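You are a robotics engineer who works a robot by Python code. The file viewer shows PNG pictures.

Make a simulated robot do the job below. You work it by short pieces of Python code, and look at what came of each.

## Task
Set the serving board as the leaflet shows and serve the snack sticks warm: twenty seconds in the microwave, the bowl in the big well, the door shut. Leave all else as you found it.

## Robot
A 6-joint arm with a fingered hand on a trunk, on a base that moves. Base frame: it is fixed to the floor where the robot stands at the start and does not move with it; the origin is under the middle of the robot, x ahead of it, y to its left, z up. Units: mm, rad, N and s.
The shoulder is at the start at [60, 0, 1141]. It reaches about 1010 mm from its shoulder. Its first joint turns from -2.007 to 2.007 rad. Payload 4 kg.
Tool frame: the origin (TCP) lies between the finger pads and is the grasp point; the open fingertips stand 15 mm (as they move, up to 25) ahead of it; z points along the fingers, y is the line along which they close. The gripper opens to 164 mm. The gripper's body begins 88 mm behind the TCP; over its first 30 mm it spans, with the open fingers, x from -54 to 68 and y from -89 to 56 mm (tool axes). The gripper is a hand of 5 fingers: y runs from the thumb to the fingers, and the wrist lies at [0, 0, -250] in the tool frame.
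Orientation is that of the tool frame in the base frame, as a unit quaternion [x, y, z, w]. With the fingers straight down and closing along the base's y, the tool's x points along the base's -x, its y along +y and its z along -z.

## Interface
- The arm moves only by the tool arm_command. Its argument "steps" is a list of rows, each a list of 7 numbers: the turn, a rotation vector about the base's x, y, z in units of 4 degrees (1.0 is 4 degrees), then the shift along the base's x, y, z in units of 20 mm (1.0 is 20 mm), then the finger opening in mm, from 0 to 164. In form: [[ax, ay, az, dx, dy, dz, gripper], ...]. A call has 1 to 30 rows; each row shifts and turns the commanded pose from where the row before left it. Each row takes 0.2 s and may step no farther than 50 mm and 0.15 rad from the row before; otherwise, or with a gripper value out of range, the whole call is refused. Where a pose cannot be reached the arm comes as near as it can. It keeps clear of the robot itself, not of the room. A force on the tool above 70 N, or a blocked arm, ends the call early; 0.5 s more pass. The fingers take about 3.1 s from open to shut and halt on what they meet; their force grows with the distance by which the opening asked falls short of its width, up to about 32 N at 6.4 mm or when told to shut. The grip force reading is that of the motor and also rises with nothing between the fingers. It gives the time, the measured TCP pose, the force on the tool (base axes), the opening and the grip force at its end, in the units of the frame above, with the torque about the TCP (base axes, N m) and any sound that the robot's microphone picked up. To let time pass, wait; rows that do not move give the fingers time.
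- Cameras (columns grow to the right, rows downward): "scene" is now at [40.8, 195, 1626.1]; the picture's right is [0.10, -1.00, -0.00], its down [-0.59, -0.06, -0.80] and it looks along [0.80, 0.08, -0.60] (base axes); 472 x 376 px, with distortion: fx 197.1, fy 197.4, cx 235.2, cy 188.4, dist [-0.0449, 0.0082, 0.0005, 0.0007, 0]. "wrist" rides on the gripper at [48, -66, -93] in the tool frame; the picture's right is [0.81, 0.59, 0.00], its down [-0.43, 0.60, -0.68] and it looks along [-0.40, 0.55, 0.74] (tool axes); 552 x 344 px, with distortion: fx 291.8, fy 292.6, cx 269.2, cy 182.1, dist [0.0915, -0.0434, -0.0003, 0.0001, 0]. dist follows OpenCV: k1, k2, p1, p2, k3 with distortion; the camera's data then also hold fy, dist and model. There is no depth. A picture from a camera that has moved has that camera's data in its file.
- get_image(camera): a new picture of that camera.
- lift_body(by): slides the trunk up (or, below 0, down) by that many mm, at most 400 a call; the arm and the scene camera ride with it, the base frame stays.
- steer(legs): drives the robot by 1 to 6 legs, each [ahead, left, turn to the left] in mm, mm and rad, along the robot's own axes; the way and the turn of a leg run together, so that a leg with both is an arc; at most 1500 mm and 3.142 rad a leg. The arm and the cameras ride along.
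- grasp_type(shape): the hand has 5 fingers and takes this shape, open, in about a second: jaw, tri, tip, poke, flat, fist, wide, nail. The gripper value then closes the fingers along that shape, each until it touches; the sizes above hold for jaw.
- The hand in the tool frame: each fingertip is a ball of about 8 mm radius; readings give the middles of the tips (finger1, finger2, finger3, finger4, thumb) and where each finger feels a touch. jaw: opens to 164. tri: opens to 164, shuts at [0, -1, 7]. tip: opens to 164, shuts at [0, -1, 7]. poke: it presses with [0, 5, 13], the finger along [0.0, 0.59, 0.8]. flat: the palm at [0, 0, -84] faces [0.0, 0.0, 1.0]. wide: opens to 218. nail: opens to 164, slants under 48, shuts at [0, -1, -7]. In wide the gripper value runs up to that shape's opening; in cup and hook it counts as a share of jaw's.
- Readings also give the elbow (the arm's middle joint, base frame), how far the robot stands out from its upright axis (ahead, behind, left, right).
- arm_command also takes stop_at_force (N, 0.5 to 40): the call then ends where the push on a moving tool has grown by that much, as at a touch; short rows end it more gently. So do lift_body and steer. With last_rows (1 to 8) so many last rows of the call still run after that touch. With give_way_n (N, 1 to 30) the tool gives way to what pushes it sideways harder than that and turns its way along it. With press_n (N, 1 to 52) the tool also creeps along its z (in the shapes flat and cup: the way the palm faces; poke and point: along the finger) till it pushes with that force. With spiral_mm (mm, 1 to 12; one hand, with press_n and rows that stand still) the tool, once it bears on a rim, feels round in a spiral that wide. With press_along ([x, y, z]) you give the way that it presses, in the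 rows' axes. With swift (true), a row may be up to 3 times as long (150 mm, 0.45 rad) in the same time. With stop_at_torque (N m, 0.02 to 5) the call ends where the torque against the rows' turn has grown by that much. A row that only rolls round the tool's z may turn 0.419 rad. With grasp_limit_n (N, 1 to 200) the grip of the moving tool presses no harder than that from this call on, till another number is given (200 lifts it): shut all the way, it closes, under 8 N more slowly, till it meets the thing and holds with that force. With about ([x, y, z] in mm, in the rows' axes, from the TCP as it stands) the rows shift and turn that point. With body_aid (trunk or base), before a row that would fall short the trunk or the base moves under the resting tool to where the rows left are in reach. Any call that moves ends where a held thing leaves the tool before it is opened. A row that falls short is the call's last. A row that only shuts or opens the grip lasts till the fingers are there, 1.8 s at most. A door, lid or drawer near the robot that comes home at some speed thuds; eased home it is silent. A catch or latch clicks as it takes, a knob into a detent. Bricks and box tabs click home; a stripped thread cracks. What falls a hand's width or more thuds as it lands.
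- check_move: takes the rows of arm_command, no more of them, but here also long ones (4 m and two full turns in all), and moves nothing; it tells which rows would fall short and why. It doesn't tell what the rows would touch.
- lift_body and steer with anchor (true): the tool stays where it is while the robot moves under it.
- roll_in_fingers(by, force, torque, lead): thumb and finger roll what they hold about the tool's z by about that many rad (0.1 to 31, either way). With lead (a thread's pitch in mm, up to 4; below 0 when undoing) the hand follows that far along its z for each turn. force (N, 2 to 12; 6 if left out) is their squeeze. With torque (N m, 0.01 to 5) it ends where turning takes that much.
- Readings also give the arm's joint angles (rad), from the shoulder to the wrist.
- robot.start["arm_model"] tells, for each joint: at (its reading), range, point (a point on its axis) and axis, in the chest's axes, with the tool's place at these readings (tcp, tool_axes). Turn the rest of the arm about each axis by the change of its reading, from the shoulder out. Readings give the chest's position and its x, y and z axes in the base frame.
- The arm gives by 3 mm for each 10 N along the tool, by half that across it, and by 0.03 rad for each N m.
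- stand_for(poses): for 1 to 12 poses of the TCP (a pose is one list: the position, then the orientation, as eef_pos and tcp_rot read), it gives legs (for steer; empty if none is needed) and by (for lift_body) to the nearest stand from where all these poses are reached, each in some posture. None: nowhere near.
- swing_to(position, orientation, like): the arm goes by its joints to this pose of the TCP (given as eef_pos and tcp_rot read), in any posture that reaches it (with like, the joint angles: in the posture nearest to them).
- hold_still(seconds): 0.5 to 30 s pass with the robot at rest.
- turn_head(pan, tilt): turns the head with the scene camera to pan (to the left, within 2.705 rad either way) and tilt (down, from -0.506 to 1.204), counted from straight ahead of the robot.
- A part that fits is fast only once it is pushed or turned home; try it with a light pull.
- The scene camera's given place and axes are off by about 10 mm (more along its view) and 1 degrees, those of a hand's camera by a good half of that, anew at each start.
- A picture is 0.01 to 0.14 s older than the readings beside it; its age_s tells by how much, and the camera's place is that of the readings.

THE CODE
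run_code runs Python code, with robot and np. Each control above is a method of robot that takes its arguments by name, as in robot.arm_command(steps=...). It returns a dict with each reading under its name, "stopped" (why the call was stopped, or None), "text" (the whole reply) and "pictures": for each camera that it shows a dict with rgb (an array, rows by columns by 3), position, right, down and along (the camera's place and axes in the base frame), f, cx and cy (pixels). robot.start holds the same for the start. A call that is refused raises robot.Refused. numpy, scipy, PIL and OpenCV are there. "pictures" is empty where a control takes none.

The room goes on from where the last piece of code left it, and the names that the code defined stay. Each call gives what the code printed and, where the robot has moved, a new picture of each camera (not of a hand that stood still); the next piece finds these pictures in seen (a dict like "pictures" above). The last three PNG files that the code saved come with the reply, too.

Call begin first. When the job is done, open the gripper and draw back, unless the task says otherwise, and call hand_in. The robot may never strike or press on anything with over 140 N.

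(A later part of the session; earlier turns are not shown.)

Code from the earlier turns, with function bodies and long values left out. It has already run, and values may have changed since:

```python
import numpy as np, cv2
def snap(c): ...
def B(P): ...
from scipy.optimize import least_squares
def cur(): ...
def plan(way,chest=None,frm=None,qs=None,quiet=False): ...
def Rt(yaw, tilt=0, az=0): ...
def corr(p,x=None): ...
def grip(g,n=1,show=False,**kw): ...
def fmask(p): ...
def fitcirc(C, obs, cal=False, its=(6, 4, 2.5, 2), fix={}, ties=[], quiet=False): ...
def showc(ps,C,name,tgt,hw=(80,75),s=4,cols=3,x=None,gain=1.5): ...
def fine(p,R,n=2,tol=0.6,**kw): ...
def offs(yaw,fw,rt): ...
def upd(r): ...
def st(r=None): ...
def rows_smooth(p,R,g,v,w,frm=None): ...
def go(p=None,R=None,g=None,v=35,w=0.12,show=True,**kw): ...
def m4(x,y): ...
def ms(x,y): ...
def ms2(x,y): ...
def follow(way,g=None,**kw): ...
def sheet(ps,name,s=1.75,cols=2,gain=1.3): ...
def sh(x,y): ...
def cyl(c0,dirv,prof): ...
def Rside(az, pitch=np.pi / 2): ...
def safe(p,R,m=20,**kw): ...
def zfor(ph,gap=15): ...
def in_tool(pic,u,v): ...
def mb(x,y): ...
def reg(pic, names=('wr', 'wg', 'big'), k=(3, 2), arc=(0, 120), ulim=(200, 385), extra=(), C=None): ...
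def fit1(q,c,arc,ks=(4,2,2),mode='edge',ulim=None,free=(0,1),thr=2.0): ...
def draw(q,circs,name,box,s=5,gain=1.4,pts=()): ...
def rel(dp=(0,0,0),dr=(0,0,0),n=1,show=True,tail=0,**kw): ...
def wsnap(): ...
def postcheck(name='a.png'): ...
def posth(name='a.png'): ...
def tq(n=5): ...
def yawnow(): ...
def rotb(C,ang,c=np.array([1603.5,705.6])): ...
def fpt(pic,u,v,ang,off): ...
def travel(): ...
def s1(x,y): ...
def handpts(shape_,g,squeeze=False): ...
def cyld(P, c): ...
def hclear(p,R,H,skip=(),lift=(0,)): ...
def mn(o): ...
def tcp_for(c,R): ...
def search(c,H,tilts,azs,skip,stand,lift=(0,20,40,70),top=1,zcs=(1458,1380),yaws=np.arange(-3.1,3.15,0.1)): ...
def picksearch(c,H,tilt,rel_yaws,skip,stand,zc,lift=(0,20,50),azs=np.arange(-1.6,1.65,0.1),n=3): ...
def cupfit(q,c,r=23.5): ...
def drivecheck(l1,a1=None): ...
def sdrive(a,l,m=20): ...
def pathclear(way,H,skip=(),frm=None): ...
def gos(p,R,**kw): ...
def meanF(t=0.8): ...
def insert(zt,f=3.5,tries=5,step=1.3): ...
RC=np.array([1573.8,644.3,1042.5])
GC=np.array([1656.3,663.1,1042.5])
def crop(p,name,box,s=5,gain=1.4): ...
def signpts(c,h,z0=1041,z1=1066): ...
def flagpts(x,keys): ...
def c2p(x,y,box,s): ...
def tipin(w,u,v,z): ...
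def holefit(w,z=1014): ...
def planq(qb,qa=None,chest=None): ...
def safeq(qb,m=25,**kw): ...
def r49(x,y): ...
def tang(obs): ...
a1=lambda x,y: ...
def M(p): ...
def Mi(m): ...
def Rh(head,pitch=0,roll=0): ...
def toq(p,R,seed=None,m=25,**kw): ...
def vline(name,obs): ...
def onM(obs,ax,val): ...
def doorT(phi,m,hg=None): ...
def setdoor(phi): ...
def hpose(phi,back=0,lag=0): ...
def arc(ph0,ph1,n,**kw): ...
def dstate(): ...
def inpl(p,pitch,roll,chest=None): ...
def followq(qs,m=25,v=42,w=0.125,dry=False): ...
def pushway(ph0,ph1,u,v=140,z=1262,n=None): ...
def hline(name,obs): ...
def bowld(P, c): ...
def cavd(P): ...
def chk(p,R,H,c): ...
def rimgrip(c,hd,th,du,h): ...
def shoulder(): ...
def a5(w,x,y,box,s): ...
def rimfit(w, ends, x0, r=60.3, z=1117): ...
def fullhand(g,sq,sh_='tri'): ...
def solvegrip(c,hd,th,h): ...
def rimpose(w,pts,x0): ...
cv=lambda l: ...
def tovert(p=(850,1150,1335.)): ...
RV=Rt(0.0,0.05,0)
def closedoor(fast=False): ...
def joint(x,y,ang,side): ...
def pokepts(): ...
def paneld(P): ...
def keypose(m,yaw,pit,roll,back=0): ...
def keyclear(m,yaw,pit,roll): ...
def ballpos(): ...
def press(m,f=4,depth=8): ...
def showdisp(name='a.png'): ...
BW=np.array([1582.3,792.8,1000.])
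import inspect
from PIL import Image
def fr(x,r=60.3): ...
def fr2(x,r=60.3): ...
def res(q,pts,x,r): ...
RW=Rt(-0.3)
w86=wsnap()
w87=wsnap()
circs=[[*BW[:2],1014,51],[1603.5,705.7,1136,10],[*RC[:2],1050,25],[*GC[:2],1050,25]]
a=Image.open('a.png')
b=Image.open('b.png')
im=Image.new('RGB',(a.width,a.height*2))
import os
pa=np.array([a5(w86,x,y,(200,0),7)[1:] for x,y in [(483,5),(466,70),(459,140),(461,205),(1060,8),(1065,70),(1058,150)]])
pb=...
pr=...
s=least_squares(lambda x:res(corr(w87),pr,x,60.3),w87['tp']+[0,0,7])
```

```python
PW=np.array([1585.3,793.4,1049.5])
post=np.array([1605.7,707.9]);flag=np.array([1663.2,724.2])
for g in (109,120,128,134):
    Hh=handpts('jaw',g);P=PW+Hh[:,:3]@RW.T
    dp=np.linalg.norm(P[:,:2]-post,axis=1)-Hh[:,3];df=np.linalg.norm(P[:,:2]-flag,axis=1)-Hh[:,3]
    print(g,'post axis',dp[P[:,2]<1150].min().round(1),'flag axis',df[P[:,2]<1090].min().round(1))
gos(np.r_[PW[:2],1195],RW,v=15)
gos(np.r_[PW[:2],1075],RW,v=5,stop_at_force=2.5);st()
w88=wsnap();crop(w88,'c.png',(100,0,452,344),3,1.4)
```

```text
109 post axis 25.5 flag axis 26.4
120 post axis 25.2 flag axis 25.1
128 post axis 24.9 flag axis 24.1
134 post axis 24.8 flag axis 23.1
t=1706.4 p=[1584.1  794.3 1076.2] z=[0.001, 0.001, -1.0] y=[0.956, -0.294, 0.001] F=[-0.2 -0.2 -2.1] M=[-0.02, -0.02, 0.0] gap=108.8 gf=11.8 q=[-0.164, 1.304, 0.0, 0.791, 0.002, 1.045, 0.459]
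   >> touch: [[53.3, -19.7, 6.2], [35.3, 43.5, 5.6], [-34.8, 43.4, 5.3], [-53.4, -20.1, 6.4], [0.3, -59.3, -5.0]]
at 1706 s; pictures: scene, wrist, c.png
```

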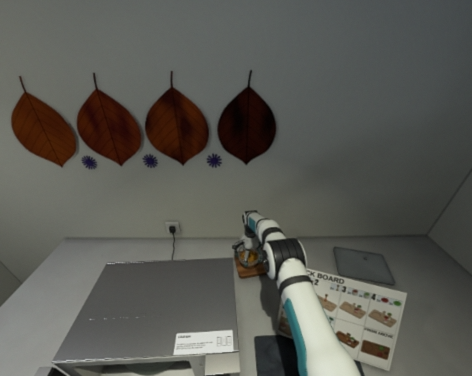

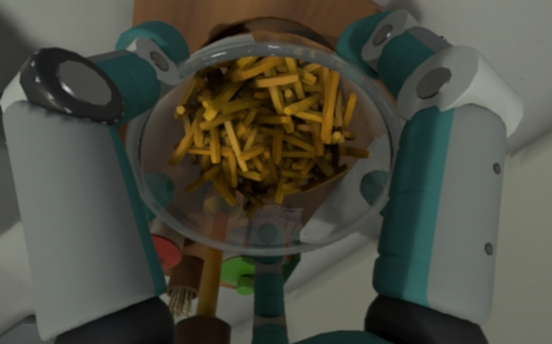

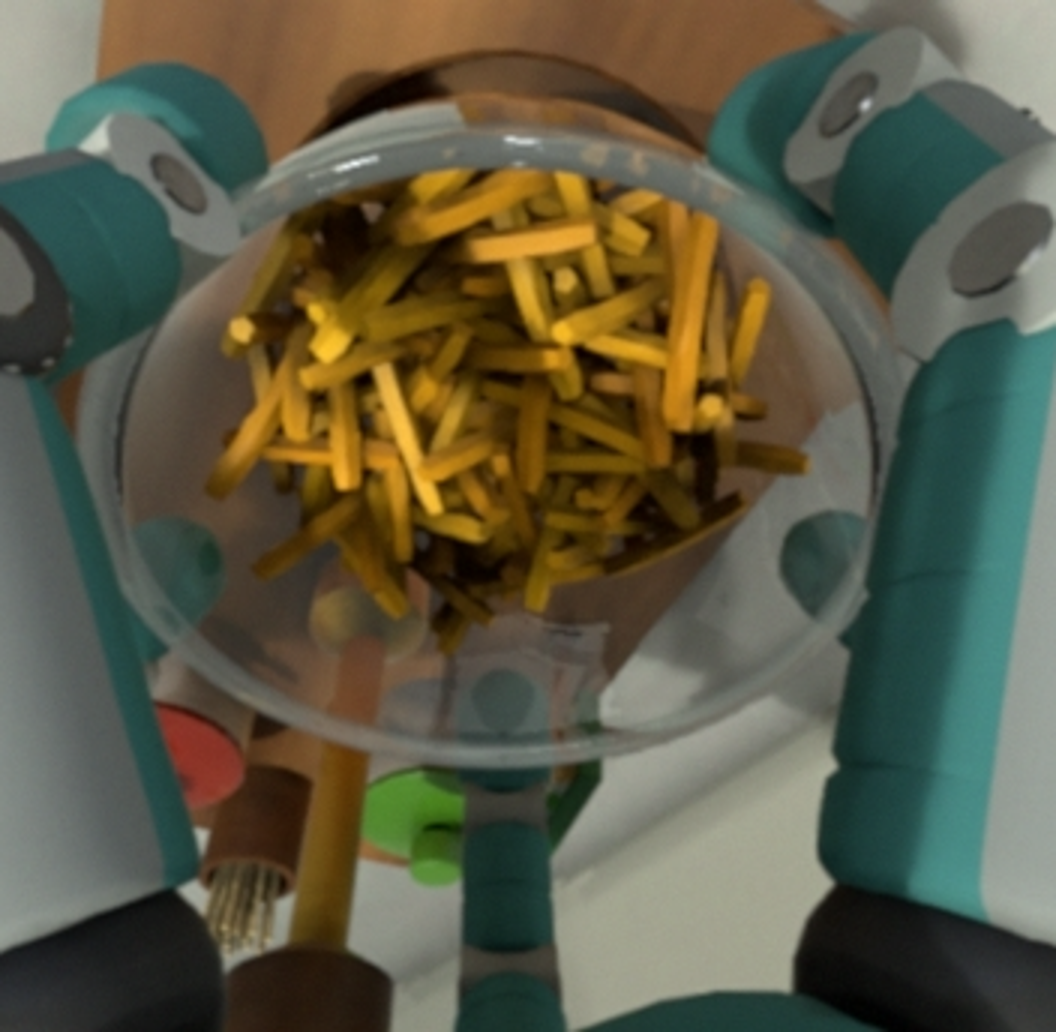

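```python
pc=np.array([a5(w88,x,y,(100,0),3)[1:] for x,y in [(312,138),(380,85),(430,62),(500,50),(575,62),(650,104),(698,148)]])
s=least_squares(lambda x:res(corr(w88),pc,np.r_[x[:2],1014],50.05),[1584,795]);print(s.x,np.round(s.fun,1),w88['tp'])
d=np.clip(s.x-(w88['tp'][:2]+[-1.3,2.2]),-3,3);print(d)
f0=meanF(0.5)
tgt=w88['tp'][:2]+d*0.7
gos(np.r_[tgt,1064],RW,v=3,stop_at_force=2.5)
r=go(np.r_[tgt,1044],RW,v=1.3,stop_at_force=2.8);print(f0,meanF(0.6))
w89=wsnap()
```

```text
[1583.8  796.7] [-0.2 -0.3  0.1  0.5  0.3 -0.4 -0.2] [1584.1  795.8 1075.9]
[ 0.9 -1.3]
   !! 1711.5 stopped in row 14: the force on the tool changed by as much as was asked; the commanded pose now lies on the row's line, as far along as the tool got
t=1711.5 p=[1583.9  794.7 1049.9] z=[0.001, 0.001, -1.0] y=[0.956, -0.294, 0.001] F=[ 0.   0.  -0.9] M=[-0.04, -0.01, -0.02] gap=108.6 gf=11.8 q=[-0.164, 1.354, 0.0, 0.757, 0.0, 1.028, 0.461]
   >> touch: [[53.8, -20.3, 6.6], [34.7, 44.0, 4.7], [-35.1, 43.5, 5.5], [-54.3, -19.6, 6.4], [-0.3, -60.1, -4.6]]
[ 0.  -0.  -2.2] [-0.4 -0.  -1.6]
at 1712 s; pictures: scene, wrist
```

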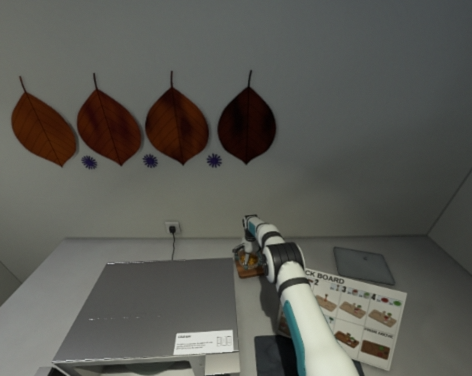

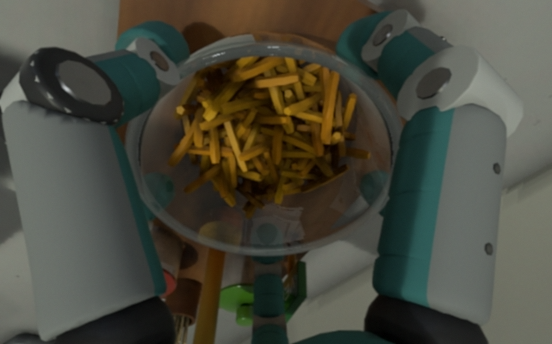

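```python
rel([0,0,-1.2],n=2);F=meanF(0.5);print(F)
if F[2]>-0.9 and np.linalg.norm(F[:2])<1.5:
    grip(90,2,grasp_limit_n=2)
    grip(132,1);st()
    w90=wsnap();crop(w90,'c.png',(100,0,452,344),3,1.5)
```

```text
t=1712.7 p=[1584.   794.7 1049.7] z=[0.001, 0.001, -1.0] y=[0.956, -0.294, 0.001] F=[ 0.4 -0.2 -0.1] M=[-0.06, 0.02, 0.06] gap=108.6 gf=12.5 q=[-0.164, 1.356, 0.0, 0.756, 0.0, 1.026, 0.461]
   >> touch: [[53.2, -19.6, 5.8], [35.6, 43.6, 4.5], [-34.9, 44.9, 4.4], [-54.3, -19.7, 5.7], [0.0, -60.2, -4.3]]
[ 0.4 -0.6  0.5]
t=1715.6 p=[1583.4  795.3 1048.8] z=[-0.001, -0.001, -1.0] y=[0.955, -0.298, -0.001] F=[ 0.3 -0.  -0.1] M=[0.0, -0.01, 0.02] gap=130.5 gf=0.1 q=[-0.164, 1.361, 0.0, 0.75, -0.002, 1.03, 0.469]
   >> mean force: [-0.03, -0.23, 0.59]
at 1716 s; pictures: scene, wrist, c.png
```

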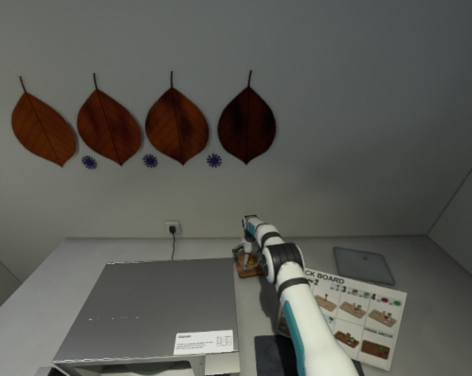

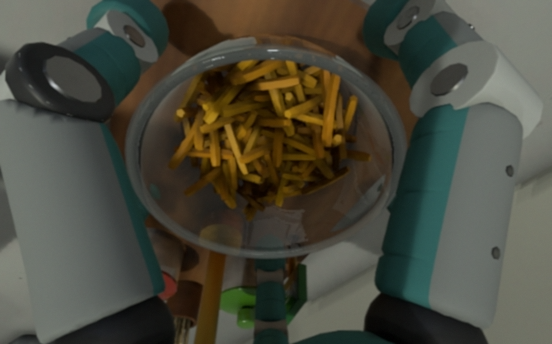

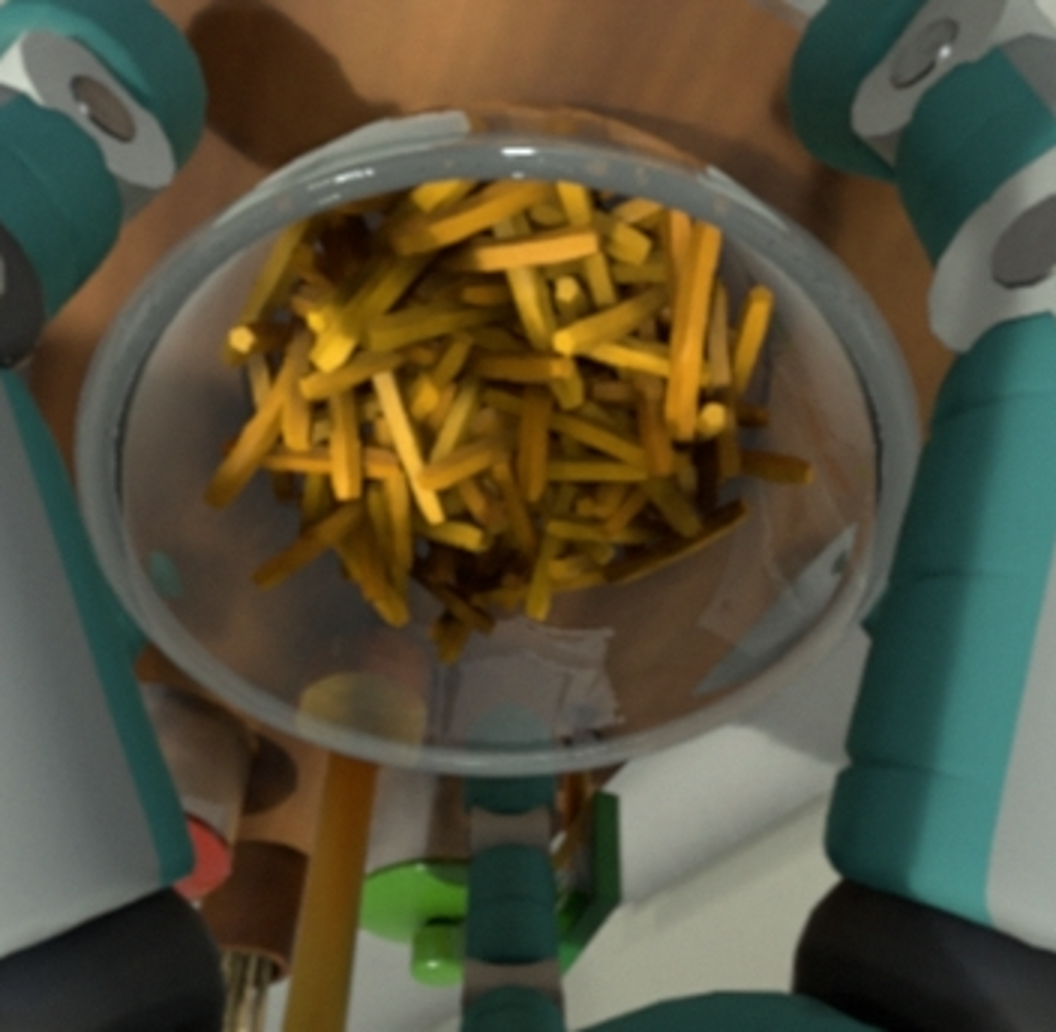

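```python
p,_=cur()
gos(np.r_[PW[:2]+[-1,1.3],1080],RW,v=5,stop_at_force=2)
gos(np.r_[PW[:2]+[-1,1.3],1175],RW,v=12)
st()
safe(np.array([1540,800,1190.]),RW,g=164,m=20,v=20)
w91=wsnap();crop(w91,'c.png',(100,0,452,300),3.5,1.5)
```

```text
t=1720.1 p=[1582.5  794.1 1173. ] z=[-0.003, 0.006, -1.0] y=[0.956, -0.292, -0.004] F=[-0.1  1.6 -0.4] M=[0.01, -0.01, 0.0] gap=130.6 gf=0.0 q=[-0.161, 1.127, 0.0, 0.867, 0.007, 1.145, 0.454]
t=1721.6 p=[1542.2  798.8 1190.3] z=[0.001, -0.004, -1.0] y=[0.957, -0.291, 0.003] F=[-0.2 -0.1 -0.1] M=[0.03, -0.02, -0.02] gap=163.4 gf=0.0 q=[-0.182, 0.953, 0.0, 1.147, -0.003, 1.04, 0.48]
at 1722 s; pictures: scene, wrist, c.png
```

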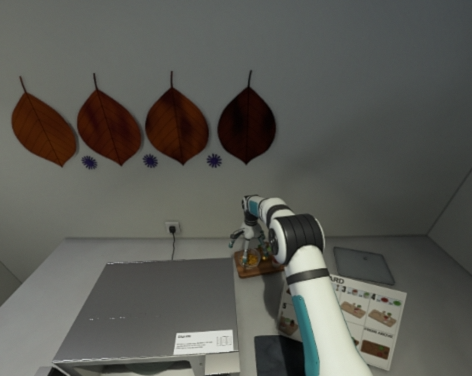

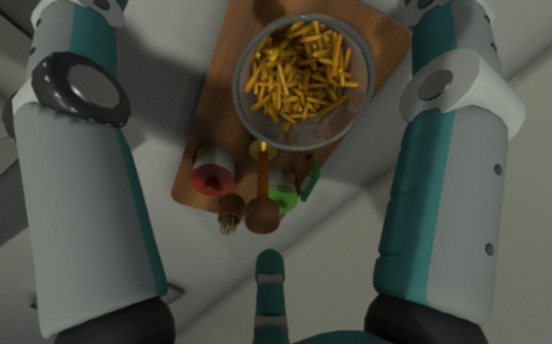

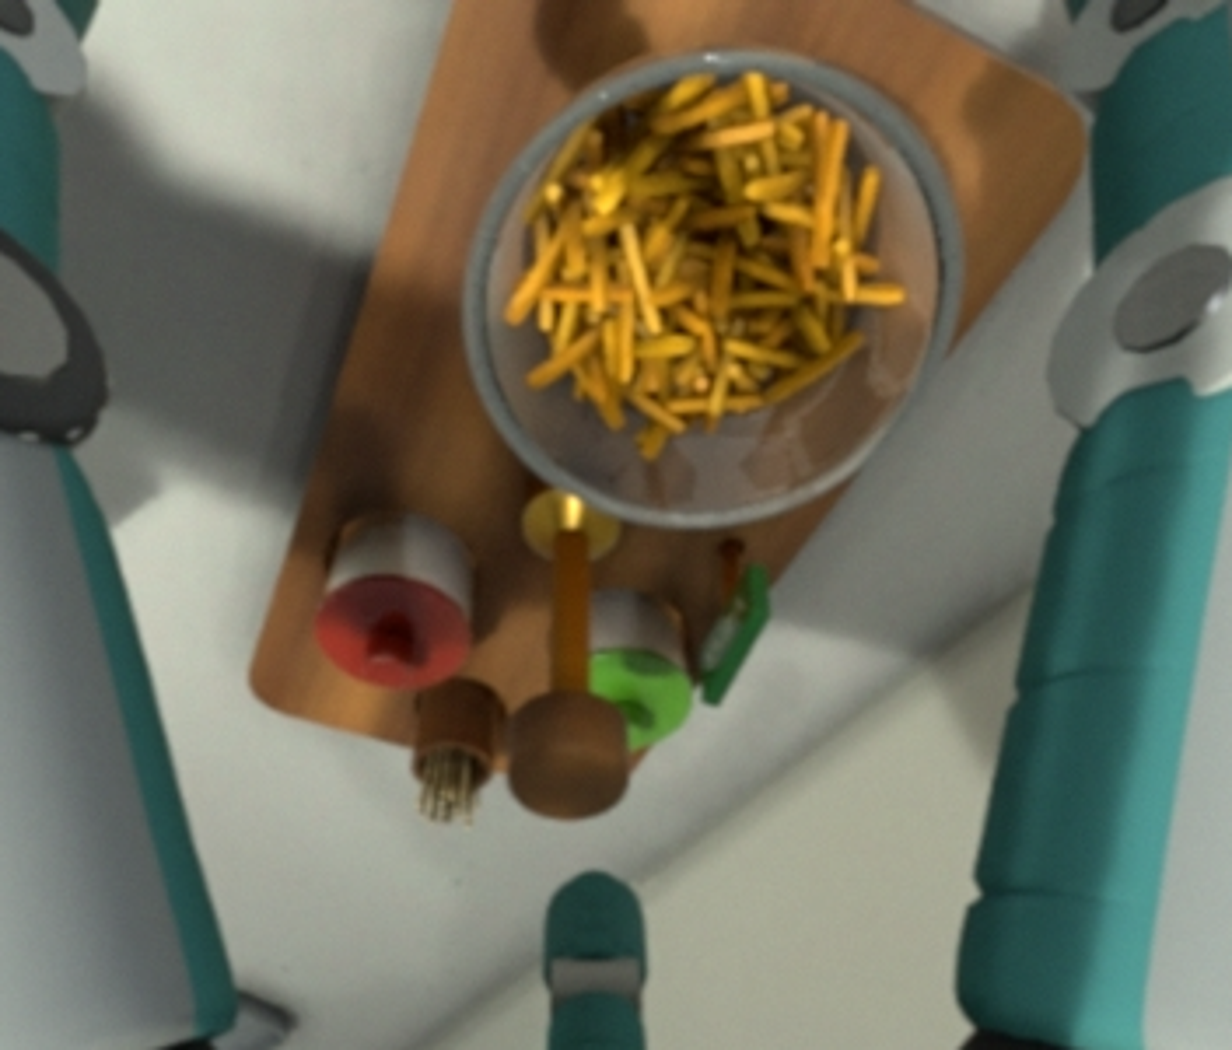

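```python
pr=np.array([a5(w91,x,y,(100,0),3.5)[1:] for x,y in [(463,300),(480,215),(530,135),(610,75),(720,47),(830,68),(915,140),(955,220),(960,310),(925,405),(850,480),(760,520),(690,528),(590,505),(510,440),(472,365)]])
s=least_squares(lambda x:res(corr(w91),pr,x,60.3),[1584,796,1056]);print(s.x,np.round(s.fun,1))
safe(np.array([1520,760,1300.]),Rt(-0.1),m=30,v=30)
safe(np.array([1500,730,1360.]),Rt(0.0),m=30,v=30)
```

```text
[1581.7  797.2 1060.6] [-0.1  0.5  0.9  0.9  0.5 -0.2 -1.4 -1.1 -0.3  1.   1.   0.5  0.1 -0.5 -1.1 -0.7]
t=1723.5 p=[1519.8  761.2 1302.2] z=[-0.003, 0.003, -1.0] y=[0.995, -0.102, -0.003] F=[ 0.1 -0.5 -0.3] M=[-0.01, -0.01, 0.0] gap=163.4 gf=0.0 q=[-0.127, 0.735, 0.0, 1.239, 0.003, 1.169, 0.229]
t=1725.1 p=[1497.3  731.4 1359.3] z=[-0.002, -0.003, -1.0] y=[1.0, -0.005, -0.002] F=[0.1 0.3 0.2] M=[0.03, 0.02, -0.03] gap=163.4 gf=0.0 q=[-0.087, 0.606, 0.0, 1.302, -0.002, 1.232, 0.091]
at 1725 s; pictures: scene, wrist
```

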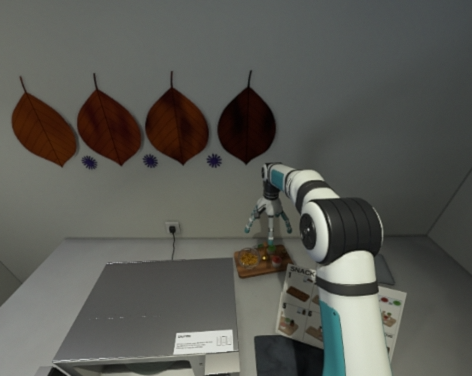

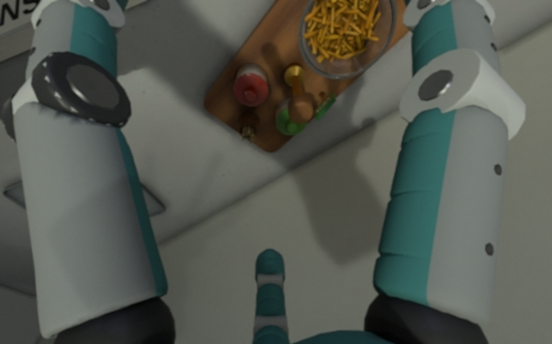

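```python
sdrive(390,678,m=60)
sdrive(220,1096,m=50);st()
grip(8,2,grasp_limit_n=200);st()
tp=doorT(1.74,[-75,175,1335]);print(tp,doorT(1.74,[-28,185,1262]))
print(plan([(np.r_[tp[:2],1360],RV),(tp,RV)]))
sc=snap('scene');crop(sc,'c.png',(170,160,350,350),6,1.3)
```

```text
base (array([380.8, 676.2]), 0.008) None 3.0
base (array([ 223.8, 1105. ]), 0.001) None 3.7
t=1731.8 p=[ 907.3 1160.  1359.4] z=[0.0, -0.003, -1.0] y=[1.0, -0.005, 0.0] F=[-0.2  0.4  0.4] M=[-0.01, 0.03, -0.02] gap=163.4 gf=0.1 q=[-0.087, 0.606, 0.0, 1.302, -0.002, 1.232, 0.091]
t=1735.3 p=[ 907.9 1159.7 1359.2] z=[0.0, -0.003, -1.0] y=[1.0, -0.005, 0.0] F=[-0.  -0.6  0.6] M=[0.02, -0.01, -0.03] gap=9.7 gf=0.0 q=[-0.087, 0.606, 0.0, 1.302, -0.002, 1.232, 0.091]
   >> mean force: [-0.04, 0.21, -0.06]
[ 725.8 1486.2 1335. ] [ 730.9 1438.5 1262. ]
plan err 0.0 [-0.72, 0.48, 0.0, 1.57, -0.04, 1.06, 0.74] {'door': (69, 'f2'), 'handle': (111, 'f3')}
(4.062948044637764e-13, 69, array([-0.7,  0.5,  0. ,  1.6, -0. ,  1.1,  0.7]))
at 1735 s; pictures: scene, wrist, c.png
```

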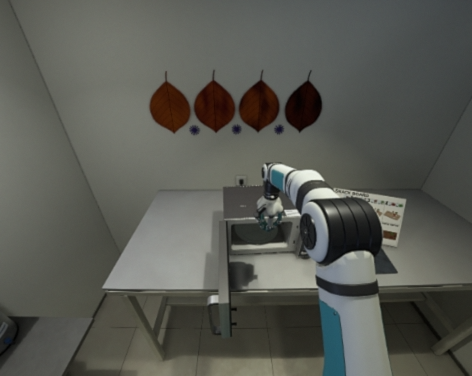

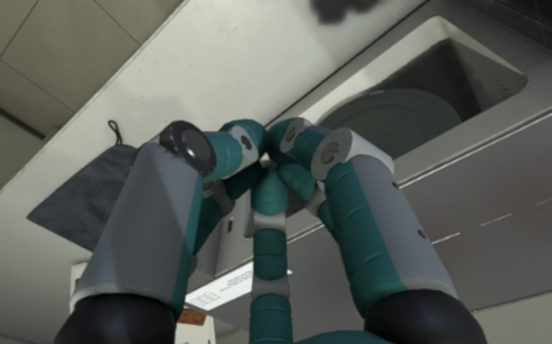

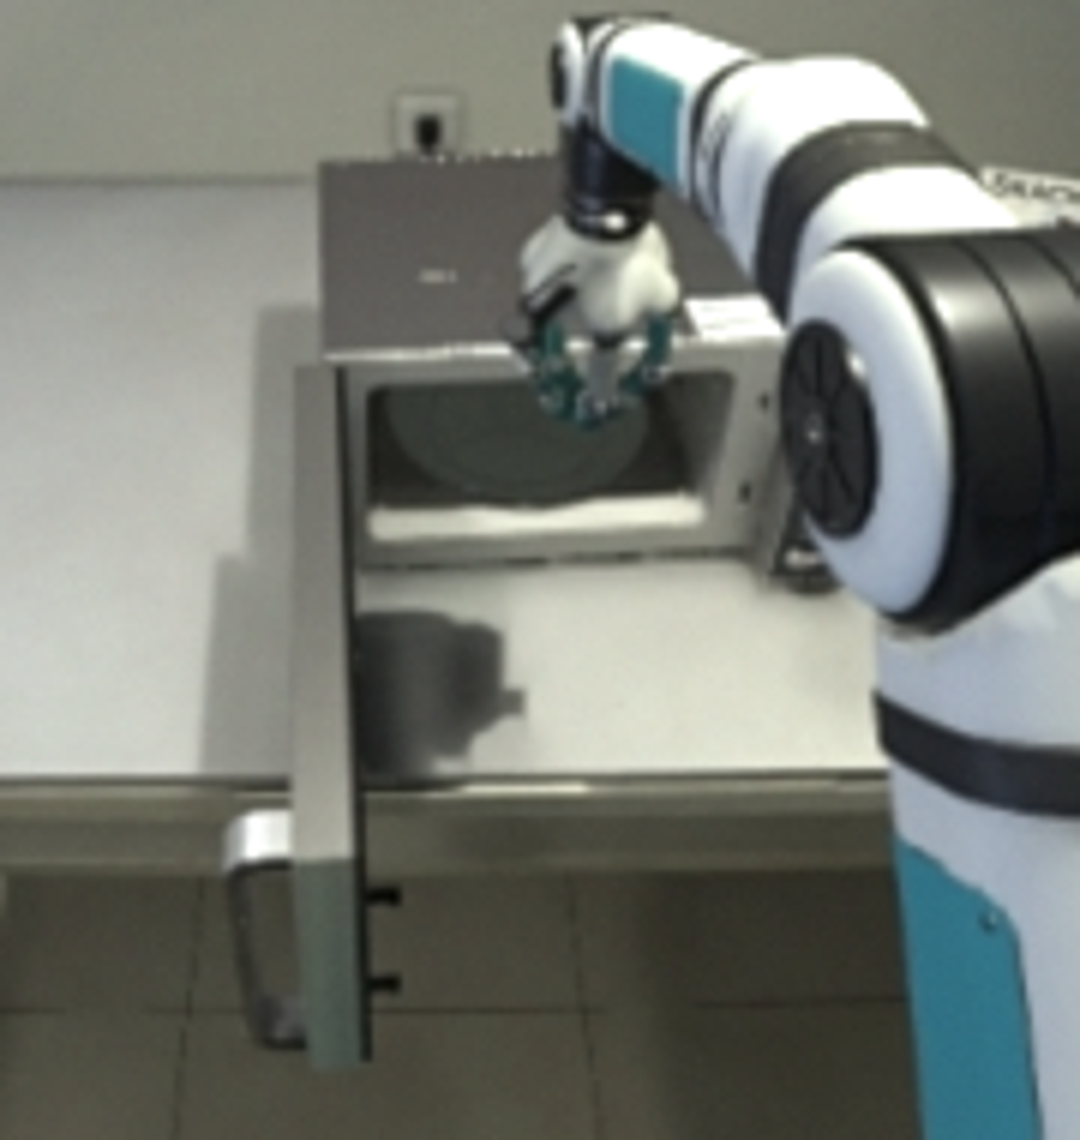

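```python
safe(np.r_[tp[:2],1360],RV,m=40,v=35)
safe(tp,RV,m=40,v=20)
r=closedoor(fast=False);print(r['stopped'],M(cur()[0]))
```

```text
t=1738.5 p=[ 728.3 1485.8 1358.7] z=[0.048, 0.002, -0.999] y=[0.999, 0.001, 0.048] F=[ 0.3 -0.1 -0.2] M=[-0.02, -0.02, 0.0] gap=8.2 gf=0.0 q=[-0.716, 0.452, 0.0, 1.541, -0.035, 1.108, 0.73]
t=1739.8 p=[ 723.3 1484.9 1335.8] z=[0.048, 0.002, -0.999] y=[0.999, 0.001, 0.048] F=[-0.8 -0.5 -0.4] M=[0.0, -0.04, -0.03] gap=8.2 gf=0.1 q=[-0.723, 0.471, 0.0, 1.574, -0.035, 1.058, 0.737]
t=1765.1 p=[ 954.3 1046.9 1261.7] z=[0.052, -0.004, -0.999] y=[0.999, 0.002, 0.052] F=[-0.7  0.2  0.3] M=[-0.03, -0.02, 0.01] gap=8.3 gf=0.0 q=[0.086, 0.805, 0.0, 1.227, 0.002, 1.056, -0.087]
None [ -69.9  197.9 1261.7]
at 1765 s; pictures: scene, wrist
```

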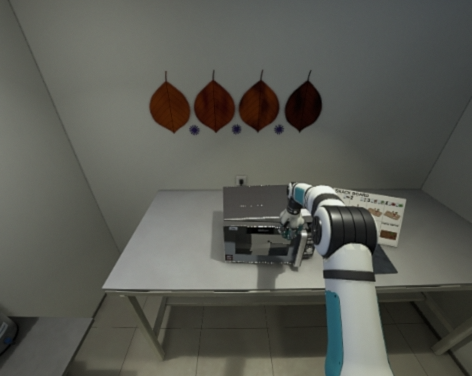

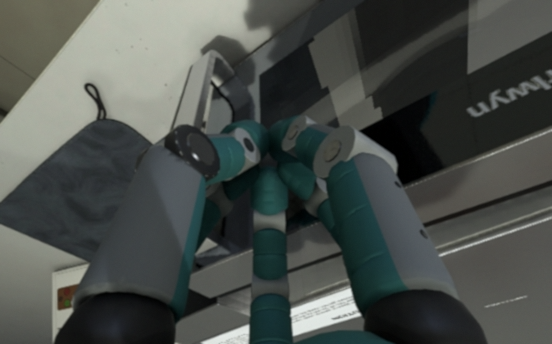

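```python
r=follow(pushway(0.14,-0.035,-28,v=185,n=26),stop_at_force=6);print(M(cur()[0]));print([l for l in r['text'].split('\n') if 'sound' in l.lower() or 'click' in l.lower() or 'hear' in l.lower()])
```

```text
!! 1769.9 heard: click
   !! 1769.9 stopped in row 22: the force on the tool changed by as much as was asked; the commanded pose now lies on the row's line, as far along as the tool got
t=1769.9 p=[ 993.7 1034.2 1262.8] z=[0.053, -0.002, -0.999] y=[0.999, 0.005, 0.053] F=[-4.   0.   1.7] M=[0.02, -0.08, 0.04] gap=8.2 gf=0.0 q=[0.099, 0.941, 0.0, 0.984, 0.003, 1.162, -0.105]
   >> touch: [-, [18.9, 31.1, -10.2], -, -, -]
[ -31.4  182.7 1262.8]
['heard: click']
at 1770 s; pictures: scene, wrist
```

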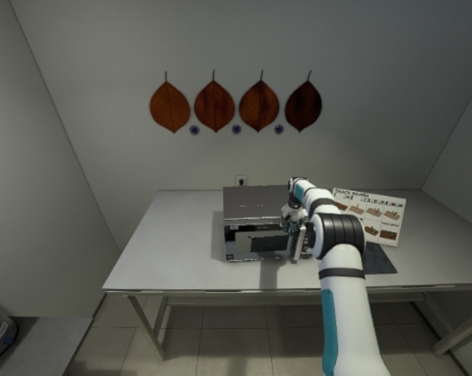

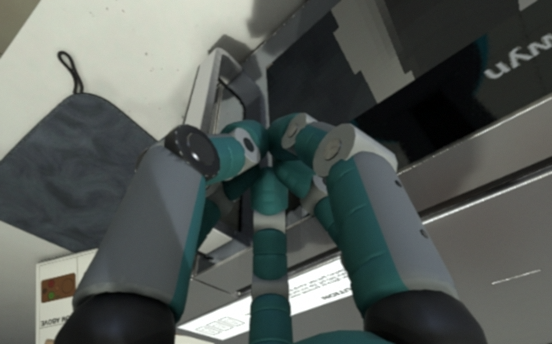

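```python
p,_=cur()
gos(p+[-25,0,0],RV,v=10);gos(p+[-40,0,70],RV,v=20)
setdoor(0)
safe(np.array([880,1010,1350.]),Rt(0.0),g=164,m=20,v=30)
grip(164,2);st()
w92=wsnap();sc=snap('scene')
crop(w92,'a.png',(0,0,552,344),2.5,1.4);crop(sc,'b.png',(200,160,420,300),6,1.3)
```

```text
t=1775.4 p=[ 878.8 1010.5 1350. ] z=[0.003, 0.0, -1.0] y=[1.0, 0.002, 0.003] F=[-0.4  0.7 -0.2] M=[-0.02, 0.03, -0.04] gap=115.0 gf=0.1 q=[0.157, 0.543, 0.0, 1.428, 0.002, 1.166, -0.161]
t=1776.4 p=[ 879.5 1009.4 1349.6] z=[0.003, 0.0, -1.0] y=[1.0, 0.002, 0.003] F=[ 0.4 -0.8 -0.2] M=[-0.03, 0.0, -0.03] gap=163.0 gf=0.1 q=[0.157, 0.541, 0.0, 1.431, 0.002, 1.166, -0.161]
   >> mean force: [-0.18, -0.28, 0.1]
at 1776 s; pictures: scene, wrist, a.png, b.png
```

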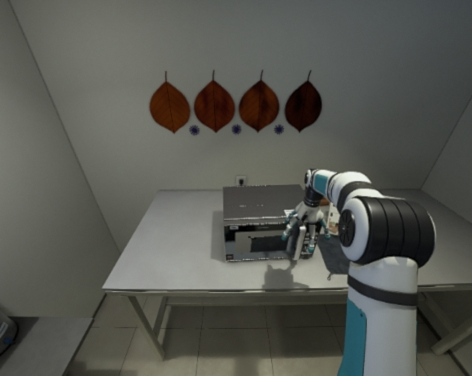

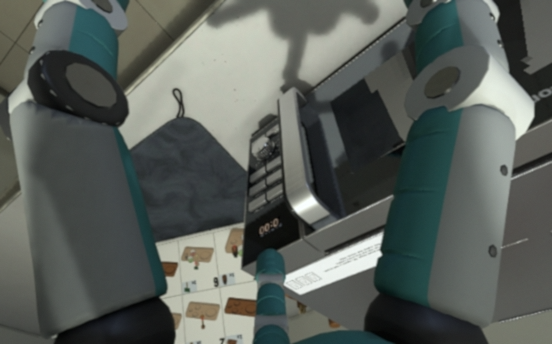

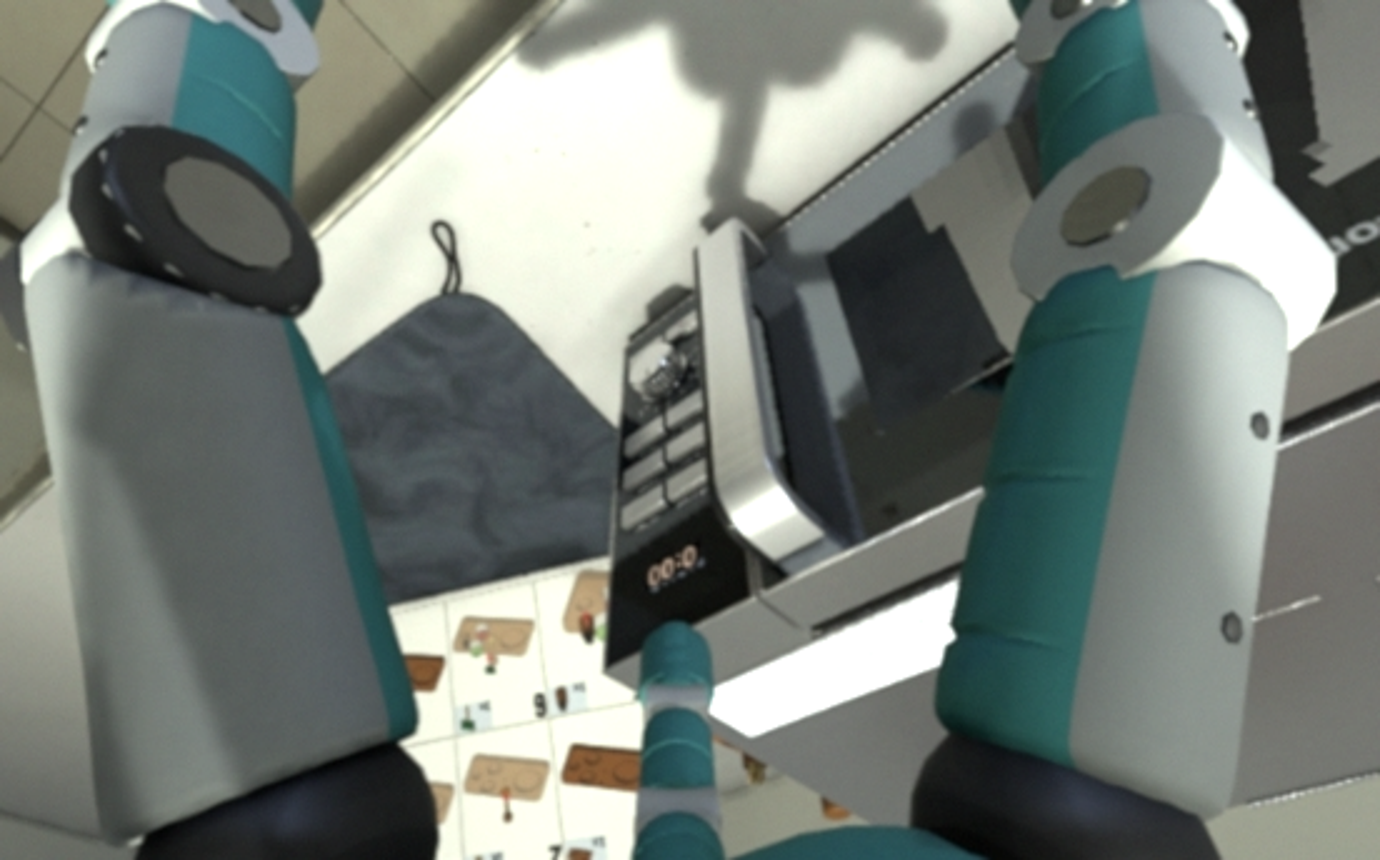

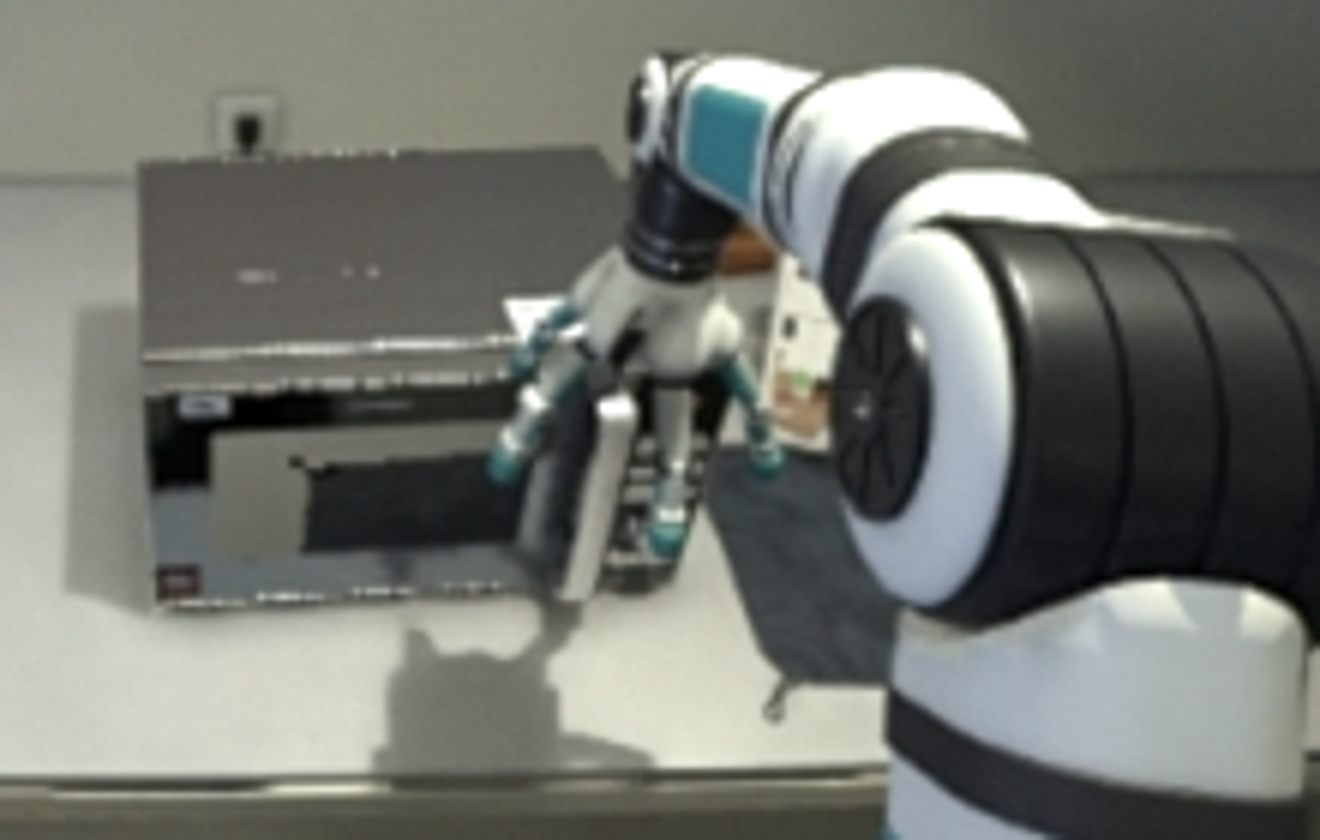

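```python
safe(np.array([740,1280,1360.]),Rt(0.0),m=30,v=40)
sc=snap('scene');crop(sc,'b.png',(200,160,420,300),6,1.3)
```

```text
t=1779.0 p=[ 739.6 1280.7 1361.8] z=[-0.002, -0.006, -1.0] y=[1.0, -0.001, -0.002] F=[-0.6  0.9  0.2] M=[-0.04, -0.0, 0.01] gap=163.2 gf=0.1 q=[-0.368, 0.23, 0.0, 1.85, -0.005, 1.065, 0.368]
at 1779 s; pictures: scene, wrist, b.png
```

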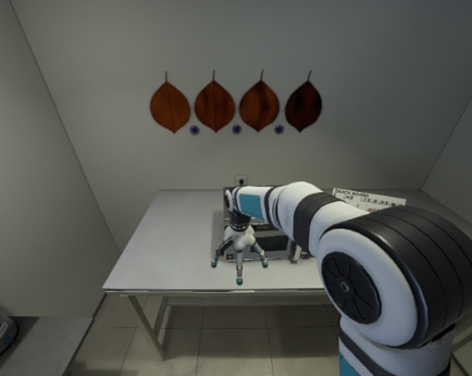

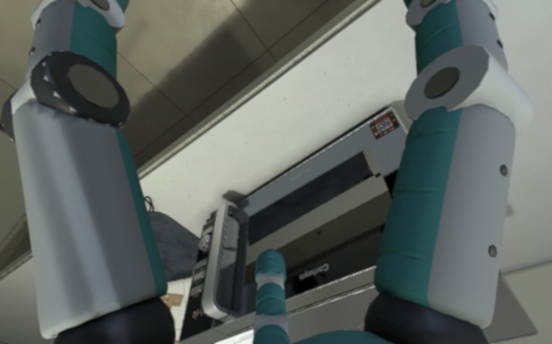

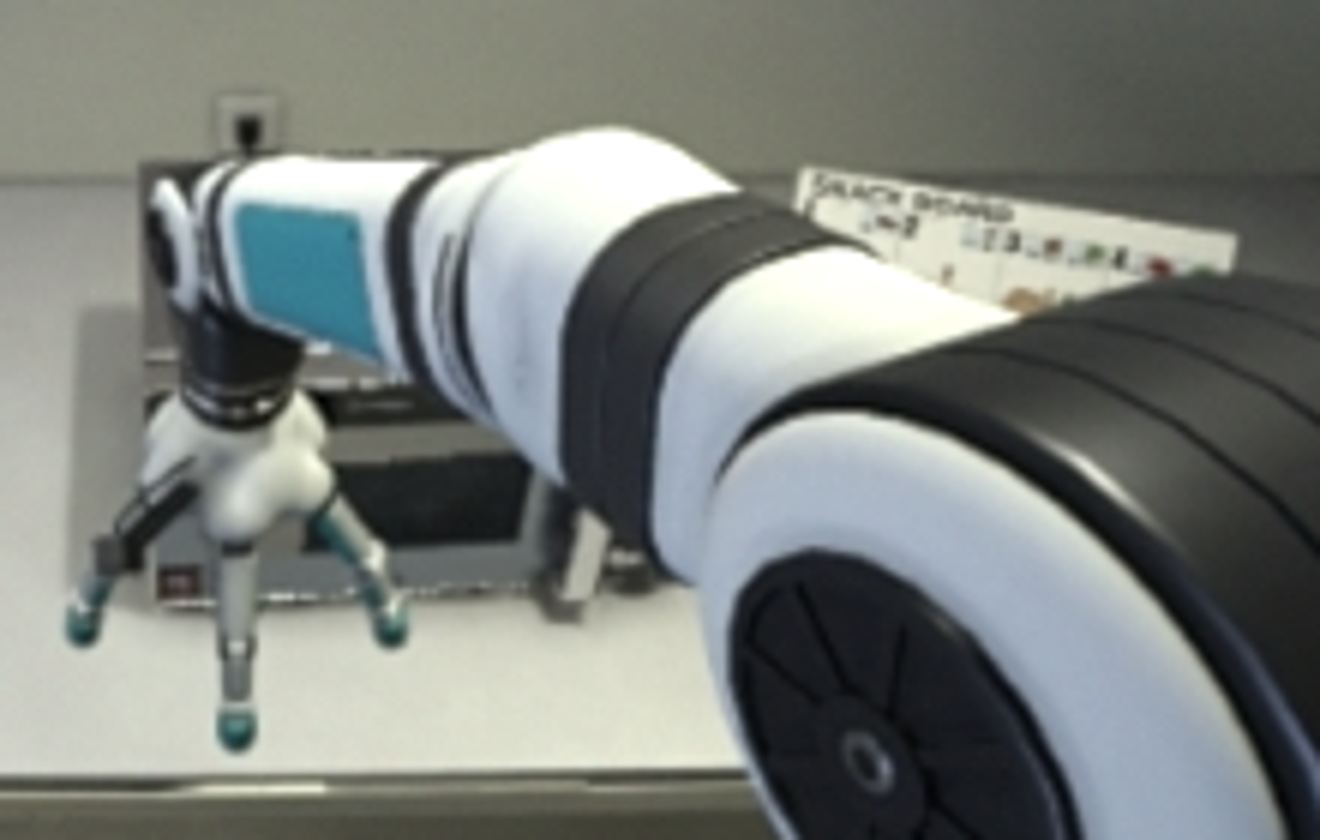

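Request:
hand_in()

```text
Handed in.
```

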